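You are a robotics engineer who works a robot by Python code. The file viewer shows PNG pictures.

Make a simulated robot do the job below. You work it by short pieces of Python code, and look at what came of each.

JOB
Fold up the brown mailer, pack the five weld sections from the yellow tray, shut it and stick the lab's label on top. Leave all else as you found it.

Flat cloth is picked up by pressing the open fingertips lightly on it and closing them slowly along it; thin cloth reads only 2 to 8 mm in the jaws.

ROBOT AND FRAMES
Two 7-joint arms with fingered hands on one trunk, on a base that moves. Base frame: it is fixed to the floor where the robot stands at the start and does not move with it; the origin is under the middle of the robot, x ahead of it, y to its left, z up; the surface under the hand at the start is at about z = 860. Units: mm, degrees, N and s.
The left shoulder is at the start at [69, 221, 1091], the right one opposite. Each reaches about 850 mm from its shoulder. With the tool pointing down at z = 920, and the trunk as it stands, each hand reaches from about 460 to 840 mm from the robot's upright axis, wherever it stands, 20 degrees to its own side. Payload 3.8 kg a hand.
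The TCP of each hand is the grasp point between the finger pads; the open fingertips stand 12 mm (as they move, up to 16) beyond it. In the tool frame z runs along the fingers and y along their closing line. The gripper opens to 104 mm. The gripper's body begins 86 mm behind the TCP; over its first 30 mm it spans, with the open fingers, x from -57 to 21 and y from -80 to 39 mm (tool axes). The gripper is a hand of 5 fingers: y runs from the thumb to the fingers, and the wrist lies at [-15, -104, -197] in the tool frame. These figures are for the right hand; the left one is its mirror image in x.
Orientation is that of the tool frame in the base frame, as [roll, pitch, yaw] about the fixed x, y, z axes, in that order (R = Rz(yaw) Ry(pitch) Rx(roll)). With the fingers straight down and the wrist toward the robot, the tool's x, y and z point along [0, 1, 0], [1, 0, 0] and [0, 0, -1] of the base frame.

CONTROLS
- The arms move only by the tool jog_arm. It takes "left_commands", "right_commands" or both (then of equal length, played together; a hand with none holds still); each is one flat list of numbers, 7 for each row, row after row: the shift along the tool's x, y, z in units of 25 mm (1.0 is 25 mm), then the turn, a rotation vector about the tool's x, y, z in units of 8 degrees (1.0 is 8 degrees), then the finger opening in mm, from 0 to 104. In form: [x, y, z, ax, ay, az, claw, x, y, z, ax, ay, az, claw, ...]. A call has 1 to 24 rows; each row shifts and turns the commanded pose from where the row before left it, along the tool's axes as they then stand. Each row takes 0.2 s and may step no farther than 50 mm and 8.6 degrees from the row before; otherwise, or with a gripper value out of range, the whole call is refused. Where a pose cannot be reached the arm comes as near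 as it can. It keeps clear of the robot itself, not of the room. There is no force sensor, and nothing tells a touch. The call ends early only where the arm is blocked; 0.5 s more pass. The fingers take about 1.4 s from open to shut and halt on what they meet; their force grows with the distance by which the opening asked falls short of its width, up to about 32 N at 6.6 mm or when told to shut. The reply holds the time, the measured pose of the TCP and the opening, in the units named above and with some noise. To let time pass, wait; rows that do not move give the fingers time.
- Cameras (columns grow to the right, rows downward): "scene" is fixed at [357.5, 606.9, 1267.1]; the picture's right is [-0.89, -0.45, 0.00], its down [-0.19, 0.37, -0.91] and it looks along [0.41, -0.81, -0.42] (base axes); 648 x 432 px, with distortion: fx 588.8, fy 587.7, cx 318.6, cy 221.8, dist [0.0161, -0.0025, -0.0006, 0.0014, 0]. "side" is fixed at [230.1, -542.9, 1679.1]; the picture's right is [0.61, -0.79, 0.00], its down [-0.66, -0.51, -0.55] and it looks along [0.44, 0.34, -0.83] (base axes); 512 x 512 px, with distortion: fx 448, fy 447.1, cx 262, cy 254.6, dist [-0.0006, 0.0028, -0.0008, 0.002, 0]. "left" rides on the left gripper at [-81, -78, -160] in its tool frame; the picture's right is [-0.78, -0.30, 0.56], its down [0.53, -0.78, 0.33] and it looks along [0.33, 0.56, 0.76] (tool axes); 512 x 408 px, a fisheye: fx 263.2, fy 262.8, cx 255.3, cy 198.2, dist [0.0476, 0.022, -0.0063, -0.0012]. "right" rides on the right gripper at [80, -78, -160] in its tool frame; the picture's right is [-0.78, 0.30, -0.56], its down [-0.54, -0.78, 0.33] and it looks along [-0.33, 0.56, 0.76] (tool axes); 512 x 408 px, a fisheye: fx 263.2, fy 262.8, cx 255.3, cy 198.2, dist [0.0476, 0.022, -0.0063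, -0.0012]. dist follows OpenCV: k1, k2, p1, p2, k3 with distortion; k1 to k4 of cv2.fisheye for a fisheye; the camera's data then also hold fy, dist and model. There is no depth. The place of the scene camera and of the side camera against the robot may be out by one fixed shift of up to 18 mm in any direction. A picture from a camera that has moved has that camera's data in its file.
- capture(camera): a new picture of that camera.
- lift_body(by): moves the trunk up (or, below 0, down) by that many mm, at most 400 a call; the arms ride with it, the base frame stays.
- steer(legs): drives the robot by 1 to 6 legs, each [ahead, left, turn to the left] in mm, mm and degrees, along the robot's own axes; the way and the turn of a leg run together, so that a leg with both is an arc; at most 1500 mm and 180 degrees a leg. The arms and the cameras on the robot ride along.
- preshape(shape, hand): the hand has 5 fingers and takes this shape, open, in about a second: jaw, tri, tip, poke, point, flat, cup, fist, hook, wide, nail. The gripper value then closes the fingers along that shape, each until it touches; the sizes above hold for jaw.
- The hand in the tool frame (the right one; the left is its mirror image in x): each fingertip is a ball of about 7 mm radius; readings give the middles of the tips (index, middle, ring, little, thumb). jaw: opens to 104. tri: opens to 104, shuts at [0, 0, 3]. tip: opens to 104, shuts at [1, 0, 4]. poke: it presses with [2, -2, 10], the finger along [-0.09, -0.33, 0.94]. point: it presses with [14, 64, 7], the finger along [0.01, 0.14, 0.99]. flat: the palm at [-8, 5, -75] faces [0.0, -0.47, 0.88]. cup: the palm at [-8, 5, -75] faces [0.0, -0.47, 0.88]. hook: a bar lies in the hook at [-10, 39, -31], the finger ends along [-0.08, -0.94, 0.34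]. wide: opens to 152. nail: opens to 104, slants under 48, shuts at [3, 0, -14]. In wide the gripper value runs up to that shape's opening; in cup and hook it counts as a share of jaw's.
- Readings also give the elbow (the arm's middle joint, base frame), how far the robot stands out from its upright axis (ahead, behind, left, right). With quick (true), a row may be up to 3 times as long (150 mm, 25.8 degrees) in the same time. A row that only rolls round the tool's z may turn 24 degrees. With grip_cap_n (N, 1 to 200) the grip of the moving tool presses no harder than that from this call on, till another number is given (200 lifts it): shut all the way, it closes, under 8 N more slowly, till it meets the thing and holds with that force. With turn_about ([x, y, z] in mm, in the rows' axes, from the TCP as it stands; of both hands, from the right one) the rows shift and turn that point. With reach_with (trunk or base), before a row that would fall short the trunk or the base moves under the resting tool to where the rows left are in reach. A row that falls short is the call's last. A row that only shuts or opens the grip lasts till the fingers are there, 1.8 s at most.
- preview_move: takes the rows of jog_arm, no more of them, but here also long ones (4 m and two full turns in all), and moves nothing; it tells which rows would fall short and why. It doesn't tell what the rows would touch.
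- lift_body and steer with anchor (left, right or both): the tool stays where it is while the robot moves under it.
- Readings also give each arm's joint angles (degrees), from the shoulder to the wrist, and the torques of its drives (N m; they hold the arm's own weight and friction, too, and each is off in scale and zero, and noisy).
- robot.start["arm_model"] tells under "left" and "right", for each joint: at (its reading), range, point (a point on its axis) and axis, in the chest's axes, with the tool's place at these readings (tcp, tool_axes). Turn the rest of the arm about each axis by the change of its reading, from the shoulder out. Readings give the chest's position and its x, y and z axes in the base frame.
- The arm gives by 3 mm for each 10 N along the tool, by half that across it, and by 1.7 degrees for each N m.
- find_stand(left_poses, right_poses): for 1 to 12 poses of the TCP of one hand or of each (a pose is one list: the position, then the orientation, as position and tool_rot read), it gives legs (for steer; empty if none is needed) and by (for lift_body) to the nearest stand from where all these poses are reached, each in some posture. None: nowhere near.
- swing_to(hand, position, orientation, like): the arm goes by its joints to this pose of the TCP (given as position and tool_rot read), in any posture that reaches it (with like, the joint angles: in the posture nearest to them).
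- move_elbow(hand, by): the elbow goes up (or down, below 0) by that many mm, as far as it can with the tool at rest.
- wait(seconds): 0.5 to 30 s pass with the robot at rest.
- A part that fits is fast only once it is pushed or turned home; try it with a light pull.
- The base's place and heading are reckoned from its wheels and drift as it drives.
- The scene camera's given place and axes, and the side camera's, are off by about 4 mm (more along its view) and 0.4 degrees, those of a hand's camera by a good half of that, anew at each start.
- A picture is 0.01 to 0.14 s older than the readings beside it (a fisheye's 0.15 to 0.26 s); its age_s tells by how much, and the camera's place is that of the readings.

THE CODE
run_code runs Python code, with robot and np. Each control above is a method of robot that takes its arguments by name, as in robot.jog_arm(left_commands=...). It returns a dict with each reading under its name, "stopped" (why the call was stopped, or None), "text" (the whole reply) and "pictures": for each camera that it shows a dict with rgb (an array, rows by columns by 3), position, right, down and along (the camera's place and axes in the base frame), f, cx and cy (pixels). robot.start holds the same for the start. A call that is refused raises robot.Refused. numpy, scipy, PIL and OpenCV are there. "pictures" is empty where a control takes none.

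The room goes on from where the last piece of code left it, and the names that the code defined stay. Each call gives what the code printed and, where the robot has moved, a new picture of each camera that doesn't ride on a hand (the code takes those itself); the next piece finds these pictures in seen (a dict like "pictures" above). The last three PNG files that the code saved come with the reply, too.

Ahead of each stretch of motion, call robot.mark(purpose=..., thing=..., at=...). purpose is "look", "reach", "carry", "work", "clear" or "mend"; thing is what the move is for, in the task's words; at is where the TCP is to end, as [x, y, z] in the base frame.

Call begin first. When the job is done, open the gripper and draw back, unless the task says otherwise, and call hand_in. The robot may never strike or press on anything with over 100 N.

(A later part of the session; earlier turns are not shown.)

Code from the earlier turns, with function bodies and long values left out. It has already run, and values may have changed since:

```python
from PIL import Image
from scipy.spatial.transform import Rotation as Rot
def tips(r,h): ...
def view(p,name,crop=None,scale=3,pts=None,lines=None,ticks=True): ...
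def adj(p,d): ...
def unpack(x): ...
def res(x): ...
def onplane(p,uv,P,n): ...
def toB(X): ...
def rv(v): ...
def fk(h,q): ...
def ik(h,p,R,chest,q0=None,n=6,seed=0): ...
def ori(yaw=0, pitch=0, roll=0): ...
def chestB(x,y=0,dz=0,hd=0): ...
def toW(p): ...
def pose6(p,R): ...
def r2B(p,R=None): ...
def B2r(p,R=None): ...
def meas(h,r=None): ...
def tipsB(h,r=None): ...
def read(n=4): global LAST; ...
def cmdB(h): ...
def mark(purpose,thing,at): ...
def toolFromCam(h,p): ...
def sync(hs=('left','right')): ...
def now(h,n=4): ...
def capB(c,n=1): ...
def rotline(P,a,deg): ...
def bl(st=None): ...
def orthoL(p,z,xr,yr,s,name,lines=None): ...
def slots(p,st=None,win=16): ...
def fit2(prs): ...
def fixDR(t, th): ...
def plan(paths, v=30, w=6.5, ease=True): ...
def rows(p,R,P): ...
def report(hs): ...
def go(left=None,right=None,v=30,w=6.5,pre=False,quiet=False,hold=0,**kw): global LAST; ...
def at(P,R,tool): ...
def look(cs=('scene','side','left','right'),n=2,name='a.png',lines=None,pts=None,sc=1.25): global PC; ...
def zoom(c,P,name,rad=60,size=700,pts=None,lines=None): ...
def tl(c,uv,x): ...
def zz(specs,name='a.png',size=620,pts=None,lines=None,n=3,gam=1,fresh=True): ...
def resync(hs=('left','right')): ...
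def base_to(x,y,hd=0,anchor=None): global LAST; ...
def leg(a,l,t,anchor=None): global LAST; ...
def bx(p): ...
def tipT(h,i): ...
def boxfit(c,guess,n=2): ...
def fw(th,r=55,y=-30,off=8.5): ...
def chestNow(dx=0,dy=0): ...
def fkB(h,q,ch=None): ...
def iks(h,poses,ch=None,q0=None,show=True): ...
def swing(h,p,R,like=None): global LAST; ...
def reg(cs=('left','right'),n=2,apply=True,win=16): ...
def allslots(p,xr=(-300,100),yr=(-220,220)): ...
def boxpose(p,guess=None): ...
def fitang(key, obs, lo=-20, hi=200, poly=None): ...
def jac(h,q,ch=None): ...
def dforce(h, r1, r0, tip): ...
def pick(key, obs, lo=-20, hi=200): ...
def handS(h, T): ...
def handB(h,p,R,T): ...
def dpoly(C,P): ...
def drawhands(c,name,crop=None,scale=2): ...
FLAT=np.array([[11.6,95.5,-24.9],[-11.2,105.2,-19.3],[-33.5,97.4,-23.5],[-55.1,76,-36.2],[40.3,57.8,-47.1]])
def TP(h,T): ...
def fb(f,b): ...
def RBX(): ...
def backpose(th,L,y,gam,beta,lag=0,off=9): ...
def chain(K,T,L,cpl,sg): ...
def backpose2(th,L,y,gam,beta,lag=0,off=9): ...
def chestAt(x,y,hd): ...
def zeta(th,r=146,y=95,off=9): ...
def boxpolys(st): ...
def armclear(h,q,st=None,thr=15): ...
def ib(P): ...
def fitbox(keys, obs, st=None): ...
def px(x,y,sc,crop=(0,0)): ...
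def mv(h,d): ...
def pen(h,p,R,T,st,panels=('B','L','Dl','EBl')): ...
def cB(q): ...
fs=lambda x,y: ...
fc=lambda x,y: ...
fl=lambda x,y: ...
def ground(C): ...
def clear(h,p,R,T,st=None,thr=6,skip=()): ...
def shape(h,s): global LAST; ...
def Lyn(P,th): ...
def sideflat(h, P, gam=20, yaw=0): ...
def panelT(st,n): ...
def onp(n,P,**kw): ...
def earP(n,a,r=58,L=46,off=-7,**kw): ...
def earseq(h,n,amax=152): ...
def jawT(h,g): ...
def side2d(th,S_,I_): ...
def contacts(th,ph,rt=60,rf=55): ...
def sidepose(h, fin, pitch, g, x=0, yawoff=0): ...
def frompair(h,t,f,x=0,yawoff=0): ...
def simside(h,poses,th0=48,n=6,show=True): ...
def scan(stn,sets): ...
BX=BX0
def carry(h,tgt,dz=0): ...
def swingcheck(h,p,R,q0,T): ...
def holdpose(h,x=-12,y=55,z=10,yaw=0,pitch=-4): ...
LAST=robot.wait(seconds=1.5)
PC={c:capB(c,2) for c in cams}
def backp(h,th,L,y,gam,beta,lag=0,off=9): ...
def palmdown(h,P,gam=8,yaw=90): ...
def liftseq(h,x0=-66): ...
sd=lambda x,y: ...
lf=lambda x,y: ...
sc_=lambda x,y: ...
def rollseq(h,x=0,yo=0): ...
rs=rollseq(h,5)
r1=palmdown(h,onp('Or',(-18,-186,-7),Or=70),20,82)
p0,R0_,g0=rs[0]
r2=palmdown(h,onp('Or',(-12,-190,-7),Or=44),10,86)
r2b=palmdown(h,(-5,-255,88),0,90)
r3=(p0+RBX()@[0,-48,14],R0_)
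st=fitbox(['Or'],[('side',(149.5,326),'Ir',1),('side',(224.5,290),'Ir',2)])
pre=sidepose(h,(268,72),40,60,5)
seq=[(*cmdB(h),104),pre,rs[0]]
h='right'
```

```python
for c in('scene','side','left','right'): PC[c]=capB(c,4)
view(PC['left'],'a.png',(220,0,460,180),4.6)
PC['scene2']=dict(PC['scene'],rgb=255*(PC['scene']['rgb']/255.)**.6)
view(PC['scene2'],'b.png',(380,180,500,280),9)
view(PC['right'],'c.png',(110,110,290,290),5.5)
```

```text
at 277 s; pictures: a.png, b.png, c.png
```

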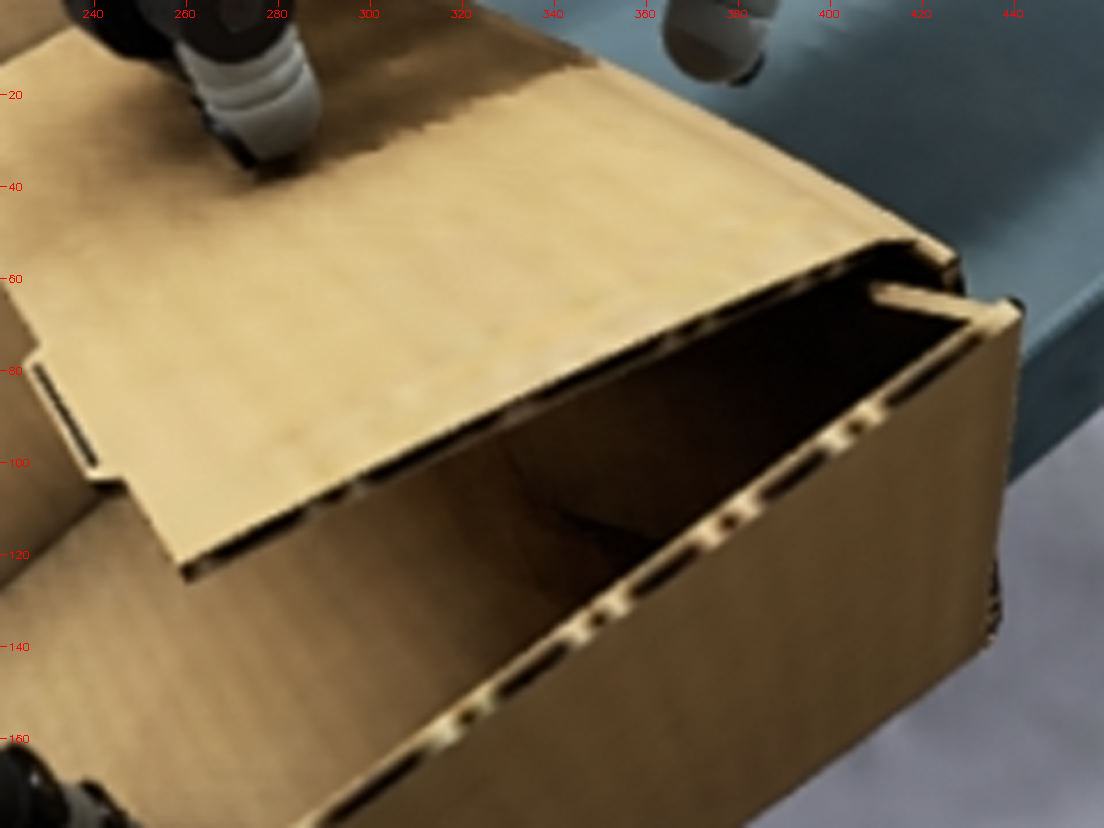

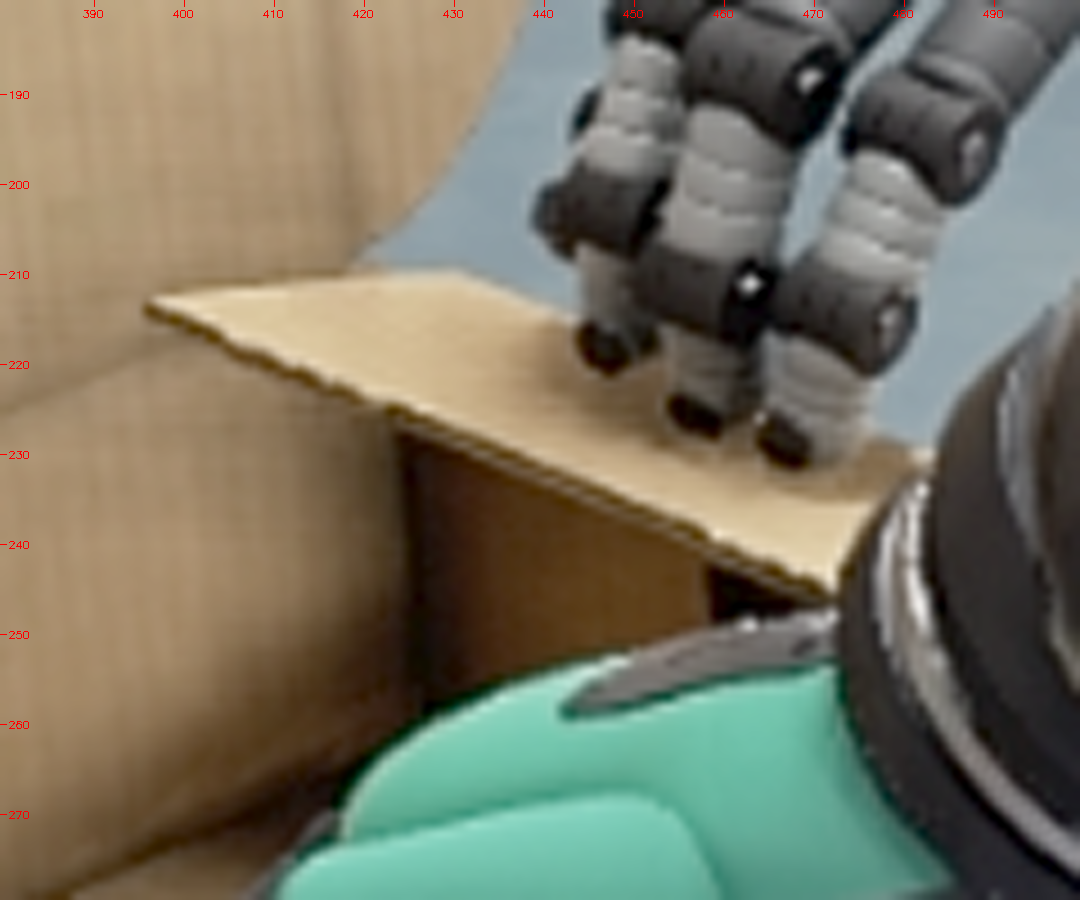

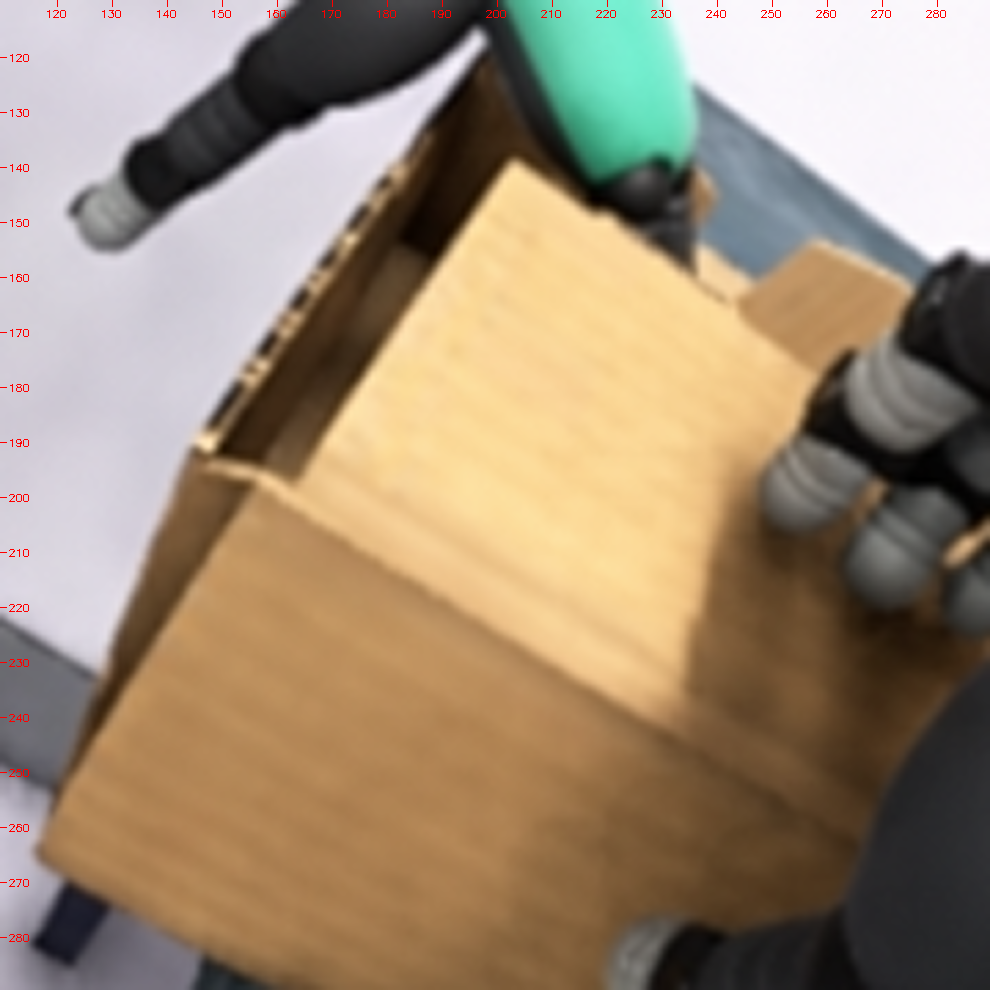

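```python
h='right'
pa=frompair(h,*contacts(84,84,62,41),5);print(ib(pa[0]+jawT(h,pa[2])@pa[1].T).round(1)[[1,4]],pa[2])
mark('mend',"mailer's right side wall",pa[0])
go(right=[pa],v=8,hold=1,quiet=True);print(ib(tipsB(h)).round(1).tolist(),LAST['right_grip_width'])
BX.update(Or=84,Sr=42,Ir=42)
zz([('scene',bx((20,-80,60)),70),('side',bx((-10,-90,60)),80),('right',bx((-40,-110,70)),100),('left',bx((-30,-100,70)),130)],size=680,lines=bl(),n=2,gam=.75)
```

```text
[[   5.   -88.9  100.2]
 [  -6.  -141.6   65.7]] 48.53601804615086
[[-12.8, -88.0, 102.5], [4.0, -93.2, 101.7], [20.5, -92.2, 105.3], [35.5, -97.3, 117.3], [-5.9, -142.1, 61.9]] 49.6
at 278 s; pictures: scene, side, a.png
```

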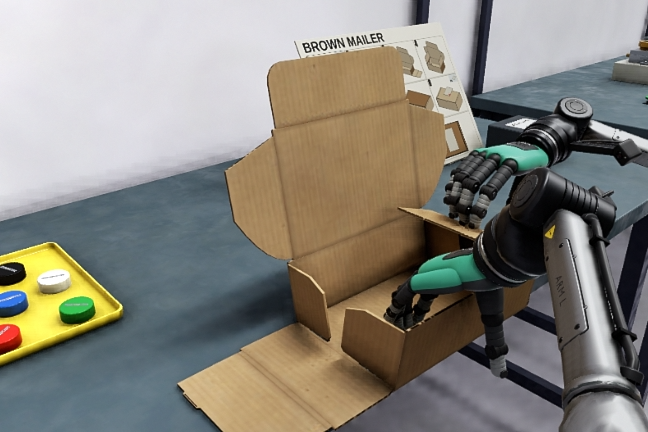

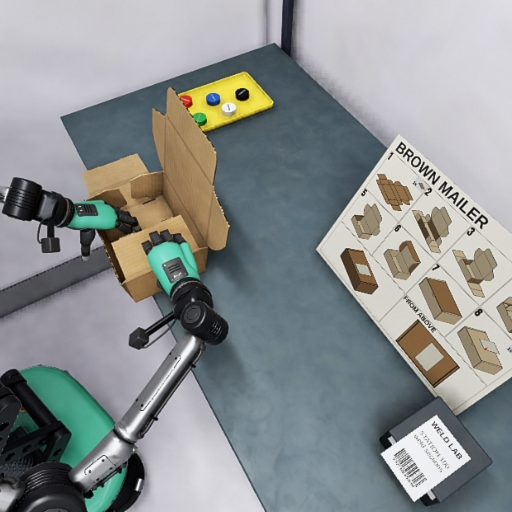

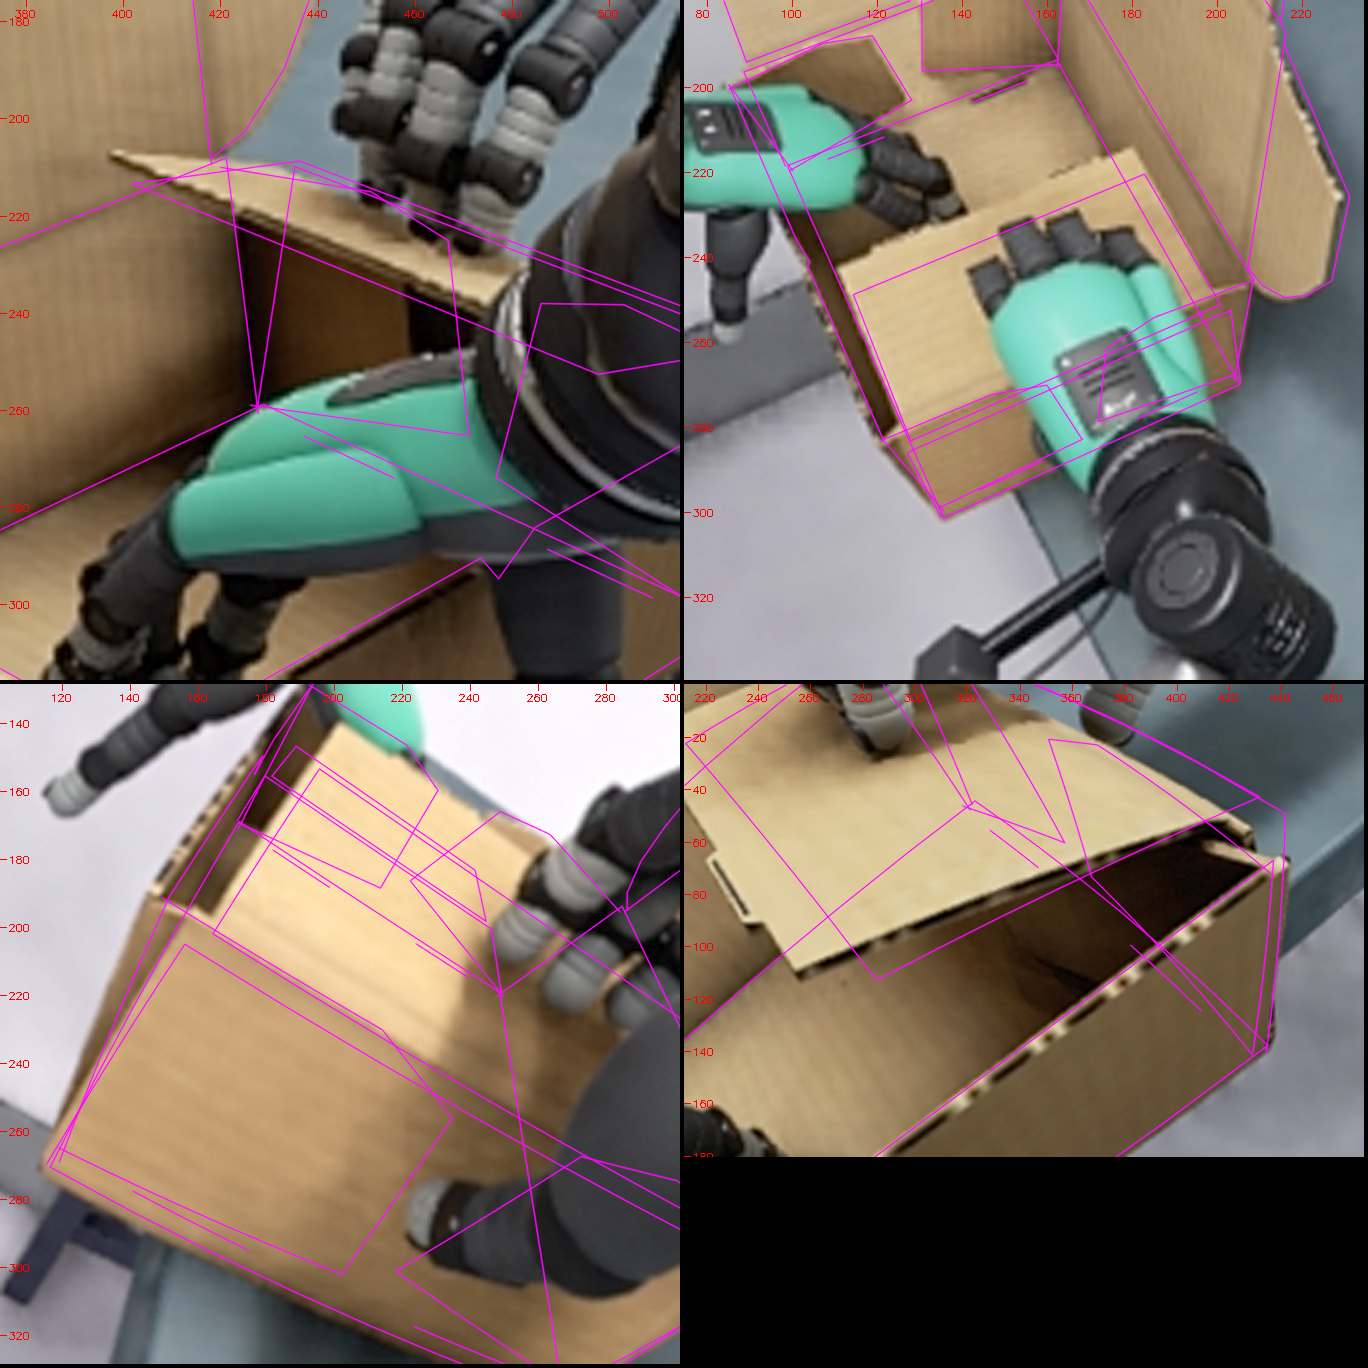

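```python
for c in('scene','side','left','right'): PC[c]=capB(c,4)
G=lambda p,g:dict(p,rgb=255*(p['rgb']/255.)**g)
view(G(PC['left'],.55),'a.png',(220,0,460,180),4.6)
view(G(PC['scene'],.6),'b.png',(380,180,500,280),9)
view(G(PC['side'],.9),'c.png',(100,200,230,310),8)
```

```text
at 278 s; pictures: a.png, b.png, c.png
```

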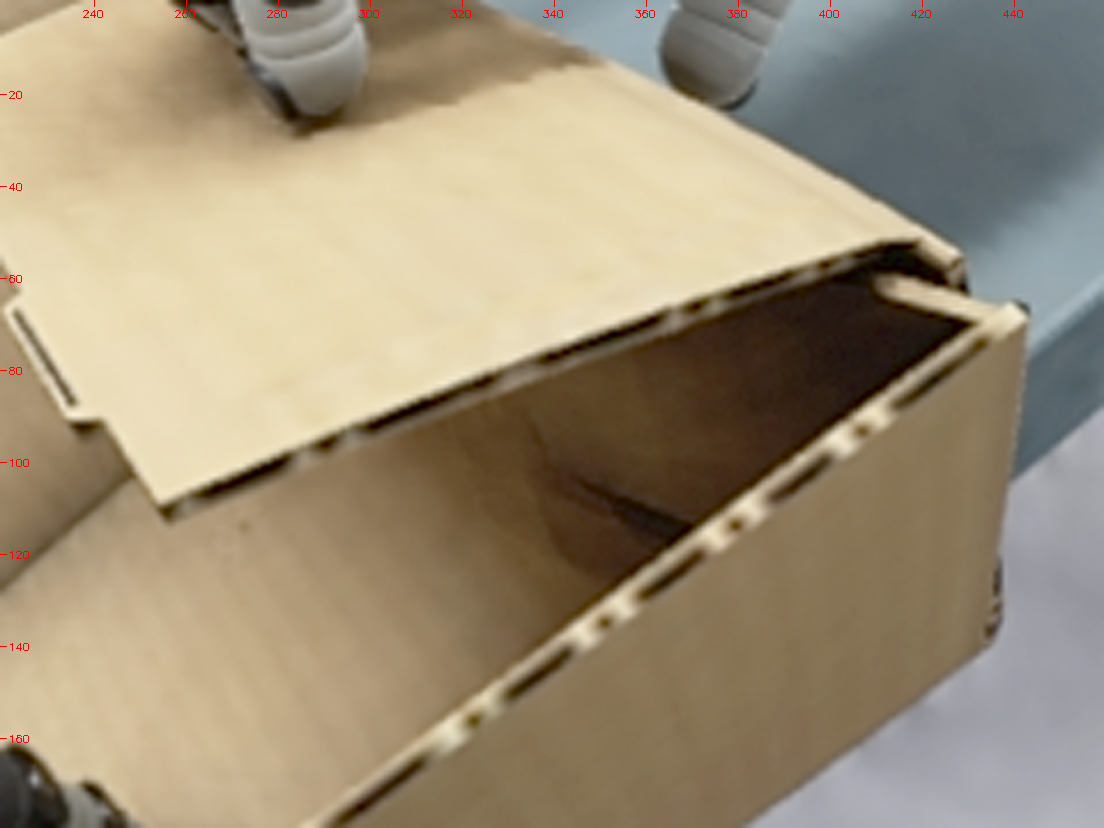

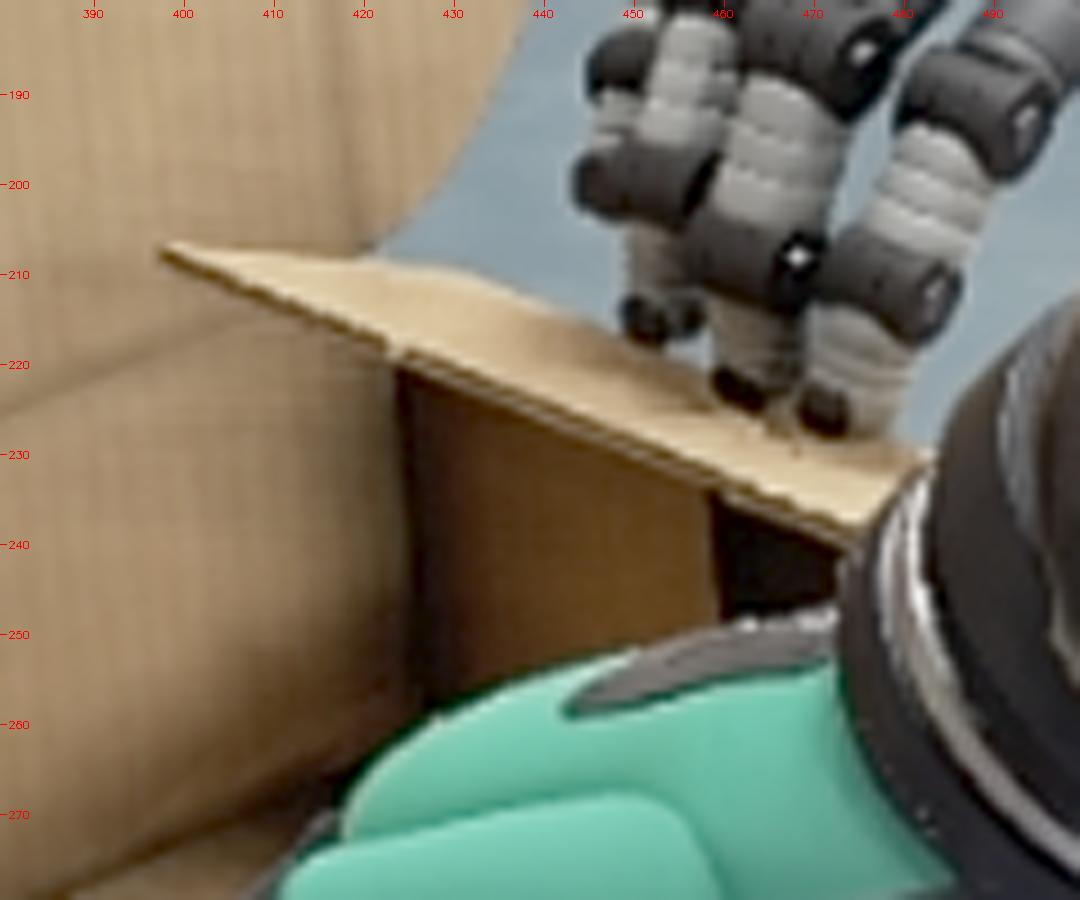

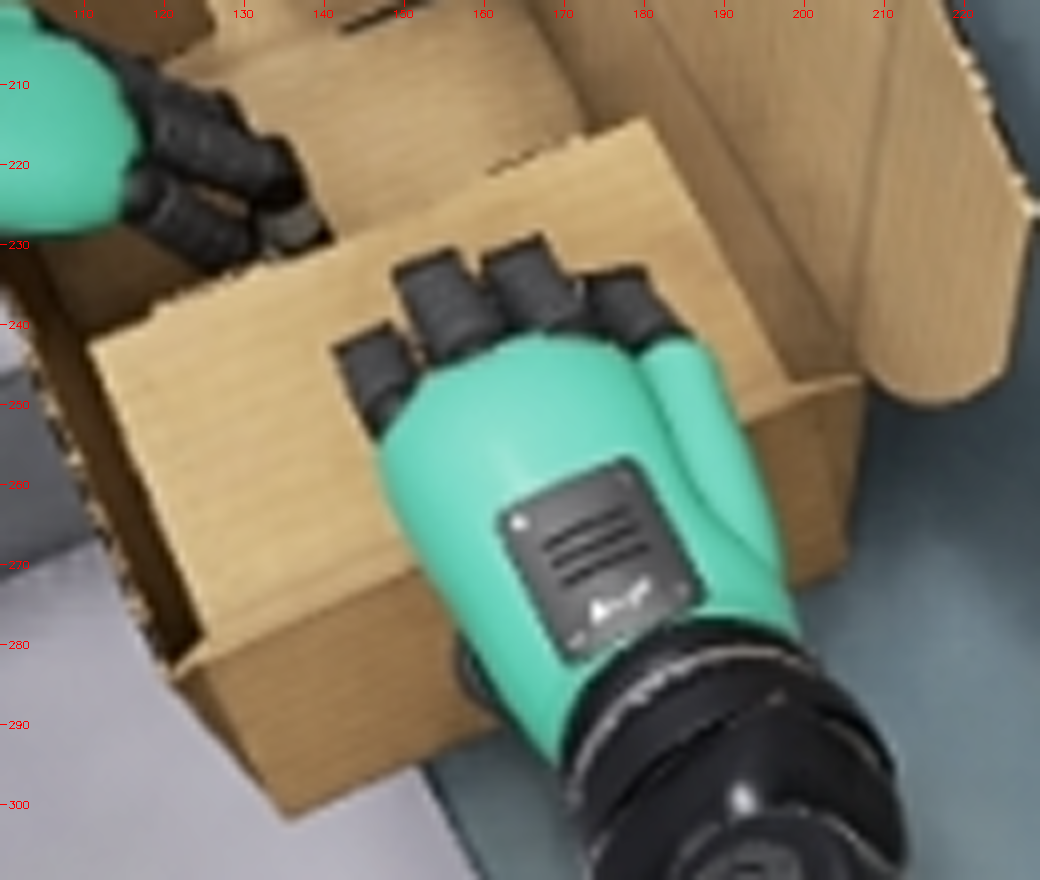

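```python
sd=lambda x,y:px(x,y,8,(100,200));lf=lambda x,y:px(x,y,4.6,(220,0));sc_=lambda x,y:px(x,y,9,(380,180))
obs=[('left',lf(164,512),'Ir',1),('left',lf(905,248),'Ir',0),('left',lf(955,266),'Or',1),('left',lf(1014,312),'F',1),('left',lf(560,470),'EFr',1),('left',lf(993,635),'F',0),
('scene',sc_(160,254),'Ir',2),('scene',sc_(715,560),'EBr',(1,2)),('side',sd(88,349),'Ir',1),('side',sd(645,120),'Ir',2),('side',sd(290,817),'Or',0),('side',sd(843,570),'Or',3),('side',sd(860,378),'B',1),('side',sd(175,678),'F',1)]
st=fitbox(['x','y','yaw','F','B','Or','Sr','Ir','EFr','EBr'],obs,dict(BX,zs=1.5,Or=91,EFr=108,EBr=98))
P=boxpolys(dict(st,x=0,y=0,yaw=0));print(P['EFr'].round(1),P['EBr'].round(1),P['Ir'].round(1),P['Or'].round(1),sep='\n')
zz([('scene',bx((20,-80,60)),70),('side',bx((-10,-90,60)),80),('right',bx((-40,-110,70)),100),('left',bx((-30,-100,70)),130)],size=680,lines=bl(st),fresh=False,gam=.75)
```

```text
{'x': -131.3, 'y': -11.7, 'yaw': 0.6, 'F': 83.3, 'B': 80.2, 'Or': 93.3, 'Sr': 43.2, 'Ir': 23.9, 'EFr': 114.9, 'EBr': 105.1} res [ 0.8 -0.1 -1.7 -0.3  1.   1.   1.6 -1.9  0.3  0.2 -2.9  2.6  0.4 -0.3
 -0.   0.8 -0.5  0.1 -0.3 -0.1  1.1  1.2 -0.1 -0.1 -0.4 -0.  -0.1]
[[ -78.9 -119.     4.5]
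 [ -10.9  -87.2   13. ]
 [ -17.5  -87.2   69.3]
 [ -40.1  -97.1   79. ]
 [ -87.4 -119.    77.5]]
[[  79.  -119.     4.5]
 [   7.3  -99.3   17.4]
 [  16.9  -99.3   73.2]
 [  41.4 -105.5   81.5]
 [  91.5 -119.    76.9]]
[[ -76.  -113.9   82.8]
 [ -72.5  -40.8  108.8]
 [  72.5  -40.8  108.8]
 [  76.  -113.9   82.8]
 [ -76.  -113.9   82.8]]
[[ -79.5 -123.     1.5]
 [ -79.5 -118.6   78.4]
 [  79.5 -118.6   78.4]
 [  79.5 -123.     1.5]]
at 278 s; pictures: a.png
```

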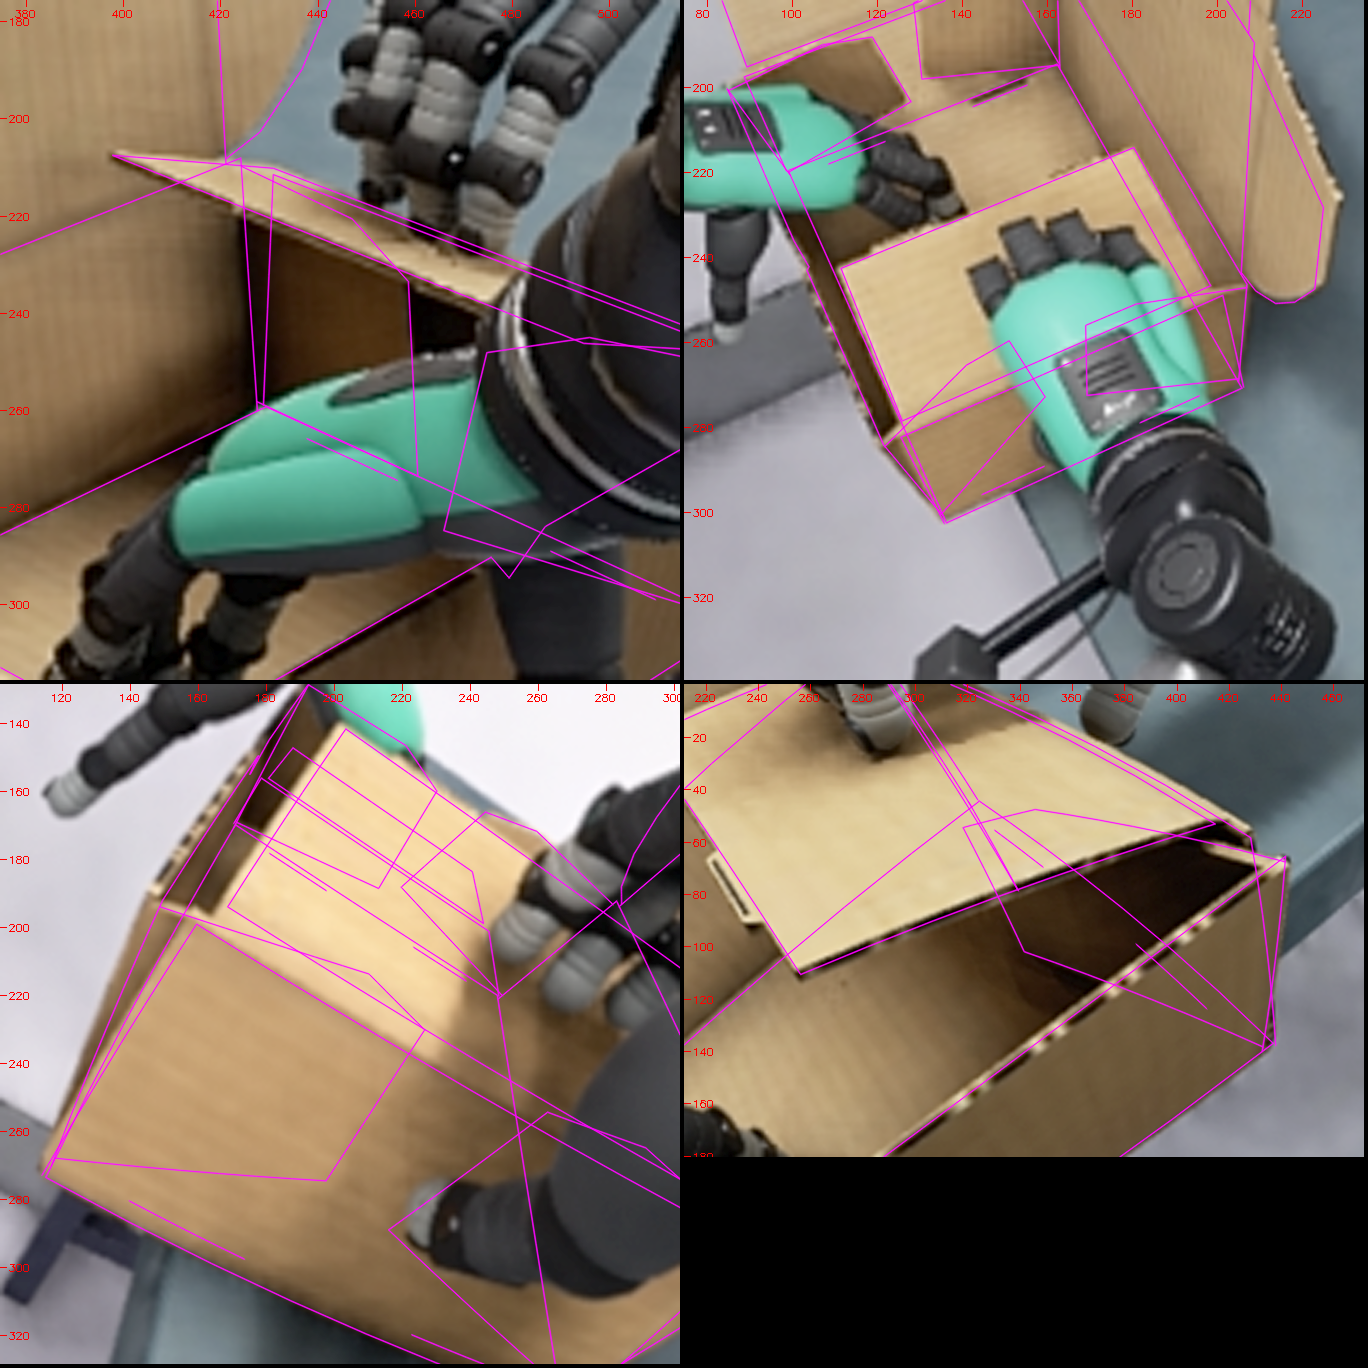

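```python
BX.update(x=-131.2,y=-10.6,yaw=.5,B=78,F=83)
h='right'
def rp(h,th,fd,rf,tht,rt,x=5): return frompair(h,contacts(tht,0,rt)[0],contacts(th,fd-th,rt,rf)[1],x)
W=[rp(h,93,168,43,83,62),rp(h,93,179,43,84,60),rp(h,85,182,37,85,60),rp(h,85,196,36,86,58)]
for w in W: print(ib(w[0]+jawT(h,w[2])@w[1].T).round(1)[[1,4]].tolist(),round(w[2]))
mark('work',"mailer's right inner flap",W[-1][0])
r0=LAST
go(right=W,v=7,hold=1,quiet=True);print(ib(tipsB(h)).round(1).tolist(),LAST['right_grip_width'])
BX.update(Or=85,Sr=65,Ir=46,EFr=88,EBr=88)
zz([('scene',bx((20,-80,60)),70),('side',bx((-10,-90,60)),80),('right',bx((-40,-110,70)),100),('left',bx((-30,-100,60)),130)],size=680,lines=bl(dict(BX,zs=1.5)),n=2,gam=.7)
```

```text
[[5.0, -74.5, 100.6], [-6.0, -142.3, 65.7]] 62
[[5.0, -71.4, 92.2], [-6.0, -140.6, 64.2]] 60
[[5.0, -88.0, 90.1], [-6.0, -139.9, 64.2]] 44
[[5.0, -87.7, 80.6], [-6.0, -138.2, 62.5]] 39
[[-11.5, -84.0, 86.1], [5.5, -82.3, 86.6], [21.5, -88.7, 88.0], [37.5, -91.5, 99.9], [-4.9, -135.1, 64.3]] 43.4
at 280 s; pictures: scene, side, a.png
```

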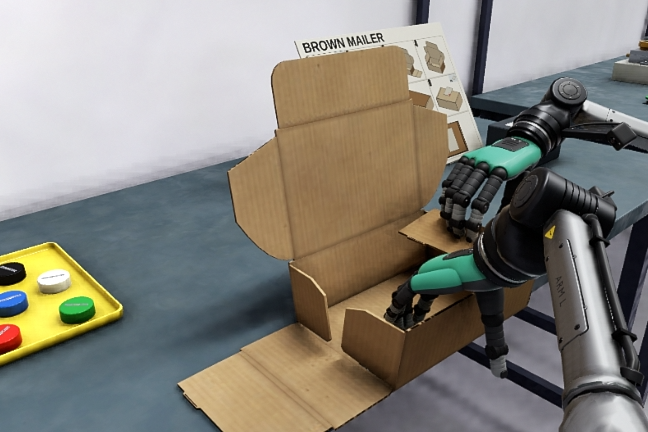

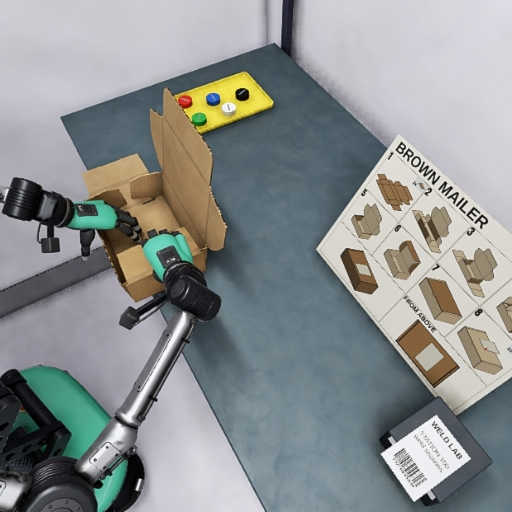

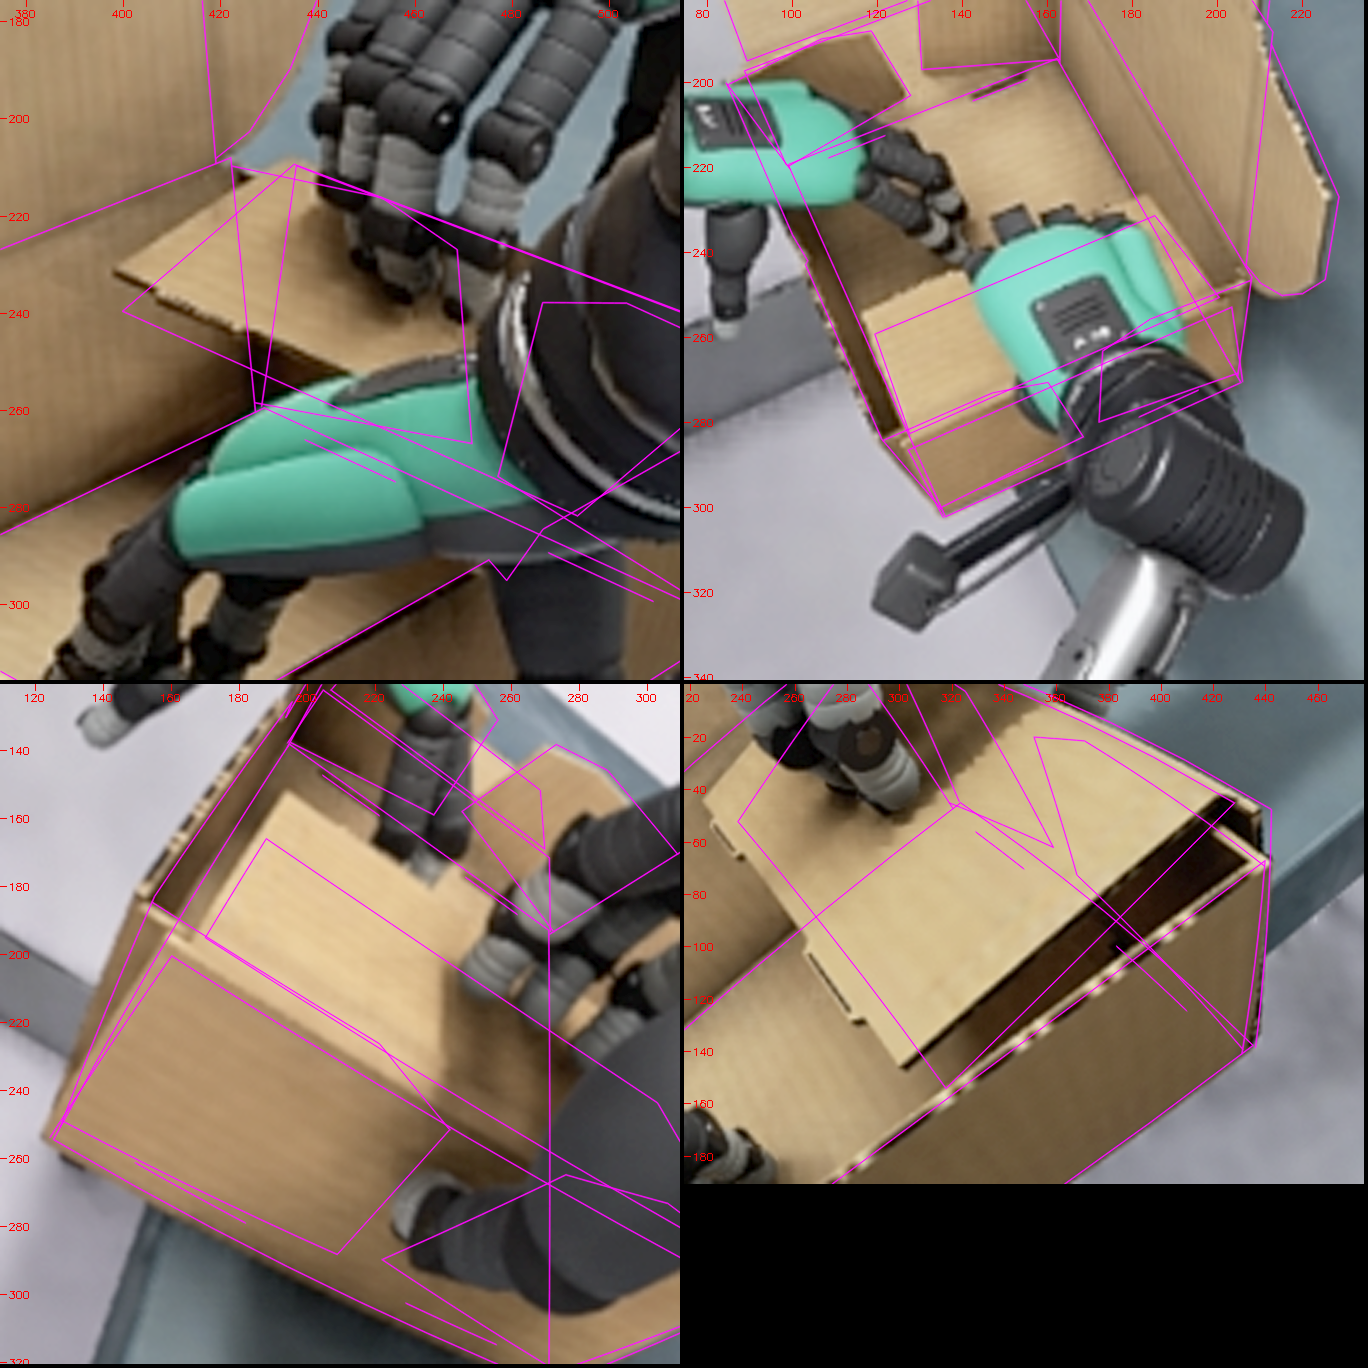

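```python
h='right'
W=[rp(h,85,214,36,85,56),rp(h,85,234,39,86,50),rp(h,87,254,43,88,42)]
for w in W: print(ib(w[0]+jawT(h,w[2])@w[1].T).round(1)[[1,4]].tolist(),round(w[2]))
go(right=W,v=9,hold=1,quiet=True);print(ib(tipsB(h)).round(1).tolist(),LAST['right_grip_width'])
BX.update(Or=87,Sr=85,Ir=75,B=82)
zz([('scene',bx((20,-80,60)),90),('side',bx((-10,-90,60)),80),('right',bx((-40,-110,70)),110),('left',bx((-30,-100,50)),110)],size=680,lines=bl(dict(BX,zs=1.5)),n=2,gam=.7)
```

```text
[[5.0, -89.5, 68.4], [-6.0, -138.3, 60.3]] 35
[[5.0, -93.8, 53.9], [-6.0, -136.2, 54.2]] 28
[[5.0, -100.6, 40.5], [-6.0, -133.7, 45.9]] 19
[[-12.1, -83.6, 53.3], [4.6, -81.1, 53.9], [20.2, -86.2, 57.0], [36.4, -84.4, 69.6], [-7.2, -132.6, 57.1]] 40.1
at 282 s; pictures: scene, side, a.png
```

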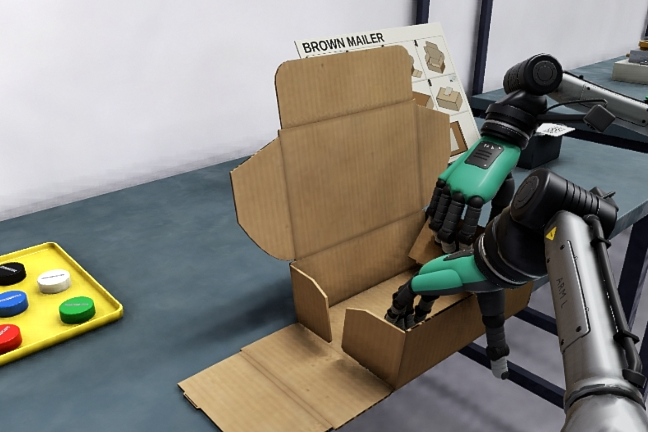

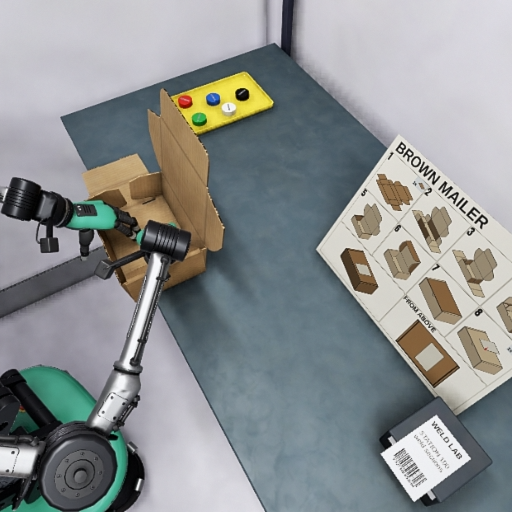

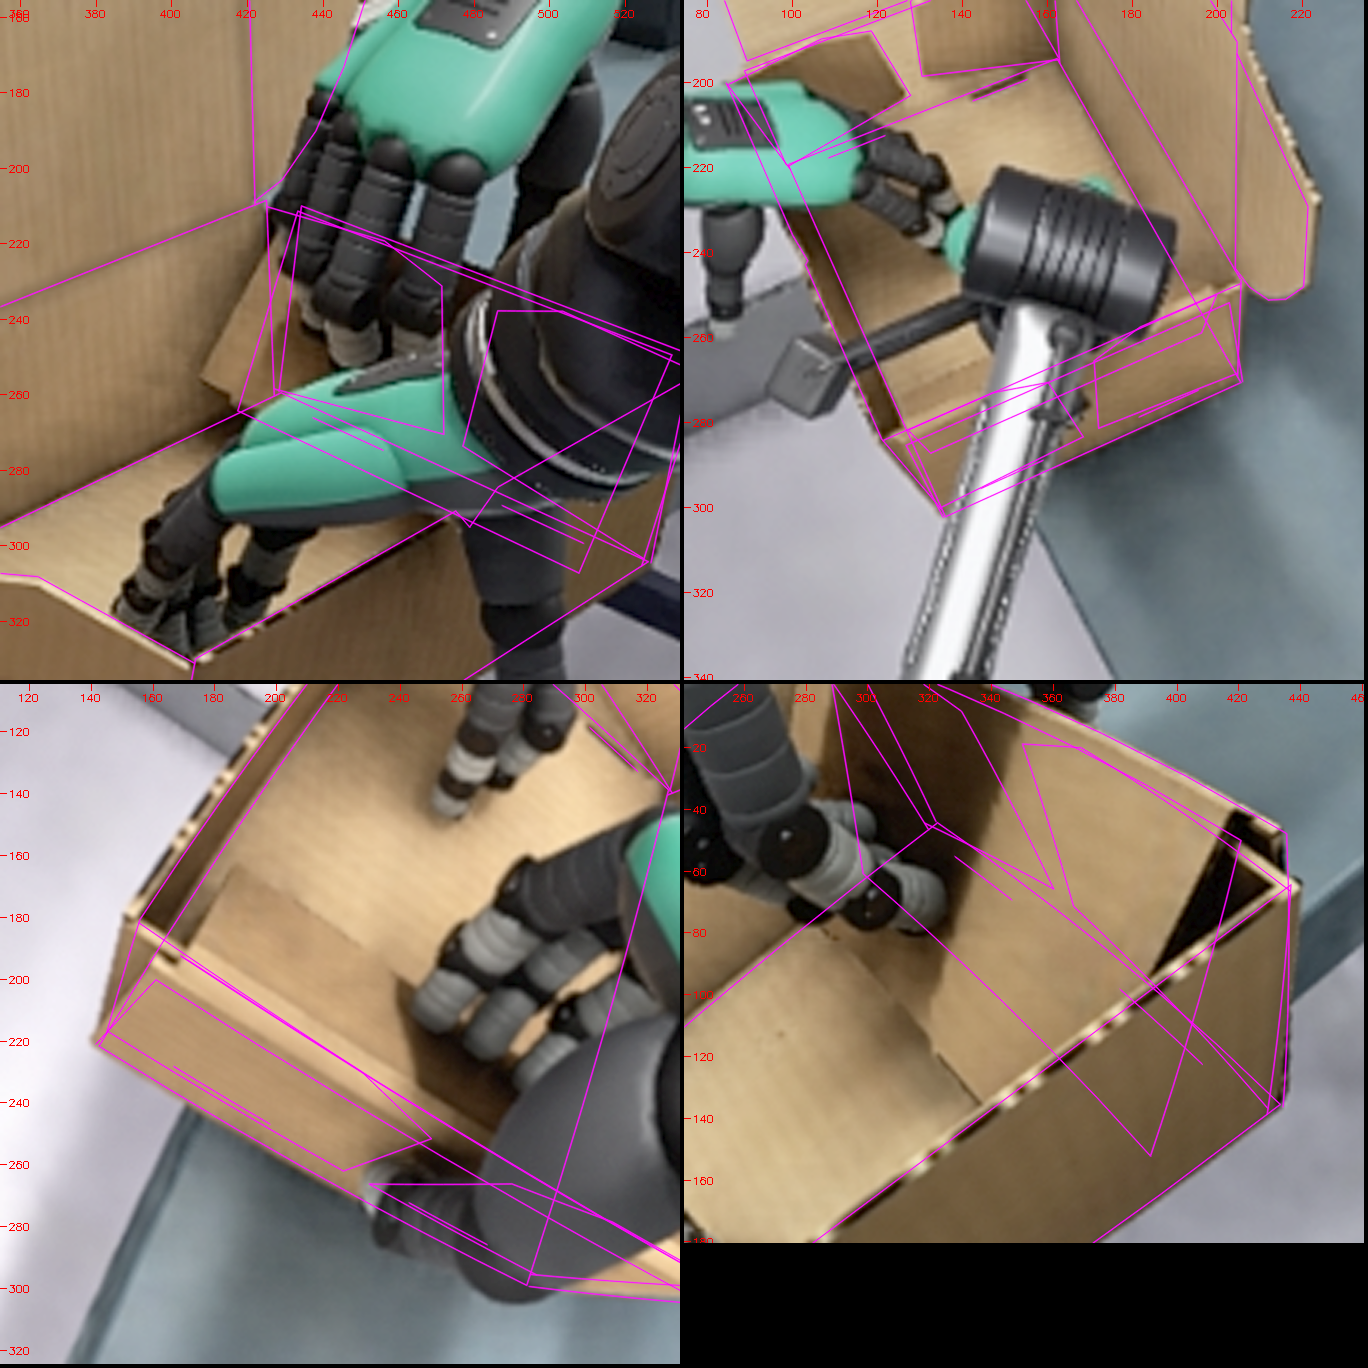

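```python
report(['right','left']);print(dforce('right',LAST,r0,[0,0,0]),LAST['right_fingertips'],LAST['right_joint torques'])
print(LAST['text'])
for c in('scene','side','left','right'): PC[c]=capB(c,4)
view(G(PC['left'],.55),'a.png',(260,0,460,160),5.4)
view(G(PC['scene'],.6),'b.png',(380,180,500,280),9)
view(G(PC['right'],.7),'c.png',(120,130,320,310),5.2)
```

```text
right pos [-136.5 -120.4   58.1] err [-0.3  6.7 10.7] [ 1.3 -0.9  0.2] grip 40.1 q [ 45  45 -30  96  79 -83 -41] elb [-355. -429.  169.]
   tips [[-142.6, -94.3, 53.3], [-125.9, -91.7, 53.9], [-110.2, -96.7, 57.0], [-94.0, -94.7, 69.6], [-137.3, -143.2, 57.1]]
left pos [-209.3   13.3   14.3] err [ 3.2  0.7 13.2] [-0.  -3.7 -0.2] grip 101.5 q [ 60  21 -70 103  30 -78  50] elb [-529.  276.  161.]
   tips [[-150.5, 4.8, 10.9], [-149.4, 22.0, 9.8], [-149.9, 37.7, 13.0], [-150.5, 54.3, 32.9], [-268.6, 15.9, 12.1]]
[  2.2  -7.8 -19.4] [[5.9, 26.4, 3.2], [-10.8, 28.8, 2.7], [-26.5, 23.5, 0.2], [-42.9, 24.6, -12.3], [1.1, -22.7, 2.3]] [1.79, 8.78, -0.32, -1.91, -2.37, -2.65, -0.31]
t: 281.8
left_position: [473.0, 63.5, 874.3]
left_tool_rot: [-179.7, -0.1, 64.1]
left_grip_width: 101.5
left_shape: jaw
left_fingertips: [[-6.2, 59.1, 3.1], [11.0, 59.6, 4.2], [26.7, 58.4, 1.0], [43.3, 57.1, -18.8], [0.4, -59.3, 2.5]]
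left_joint angles: [59.6, 21.0, -69.8, 102.9, 29.9, -77.7, 50.2]
left_joint torques: [1.89, 2.38, -1.79, -0.21, 2.8, -2.74, 0.06]
left_elbow: [285.9, 432.2, 1021.2]
right_position: [486.0, -88.2, 918.1]
right_tool_rot: [-176.7, 0.9, 157.0]
right_grip_width: 40.1
right_shape: jaw
right_fingertips: [[5.9, 26.4, 3.2], [-10.8, 28.8, 2.7], [-26.5, 23.5, 0.2], [-42.9, 24.6, -12.3], [1.1, -22.7, 2.3]]
right_joint angles: [44.8, 45.3, -30.1, 96.5, 79.2, -83.1, -41.2]
right_joint torques: [1.79, 8.78, -0.32, -1.91, -2.37, -2.65, -0.31]
right_elbow: [161.9, -283.3, 1028.6]
right joints allow a turn about the tool's z of: [190.0, -140.0]
trunk travel left (down, up): [-257.0, 200.0]
robot x, y, heading: [-9.2, 144.5, -3.5]
stands out: [573.0, 386.0, 367.0, 496.0]
chest position: [-6.2, 146.9, 1185.3]
chest axes: [[0.9929, -0.0607, -0.1025], [0.0609, 0.9981, -0.0015], [0.1024, -0.0047, 0.9947]]
at 282 s; pictures: a.png, b.png, c.png
```

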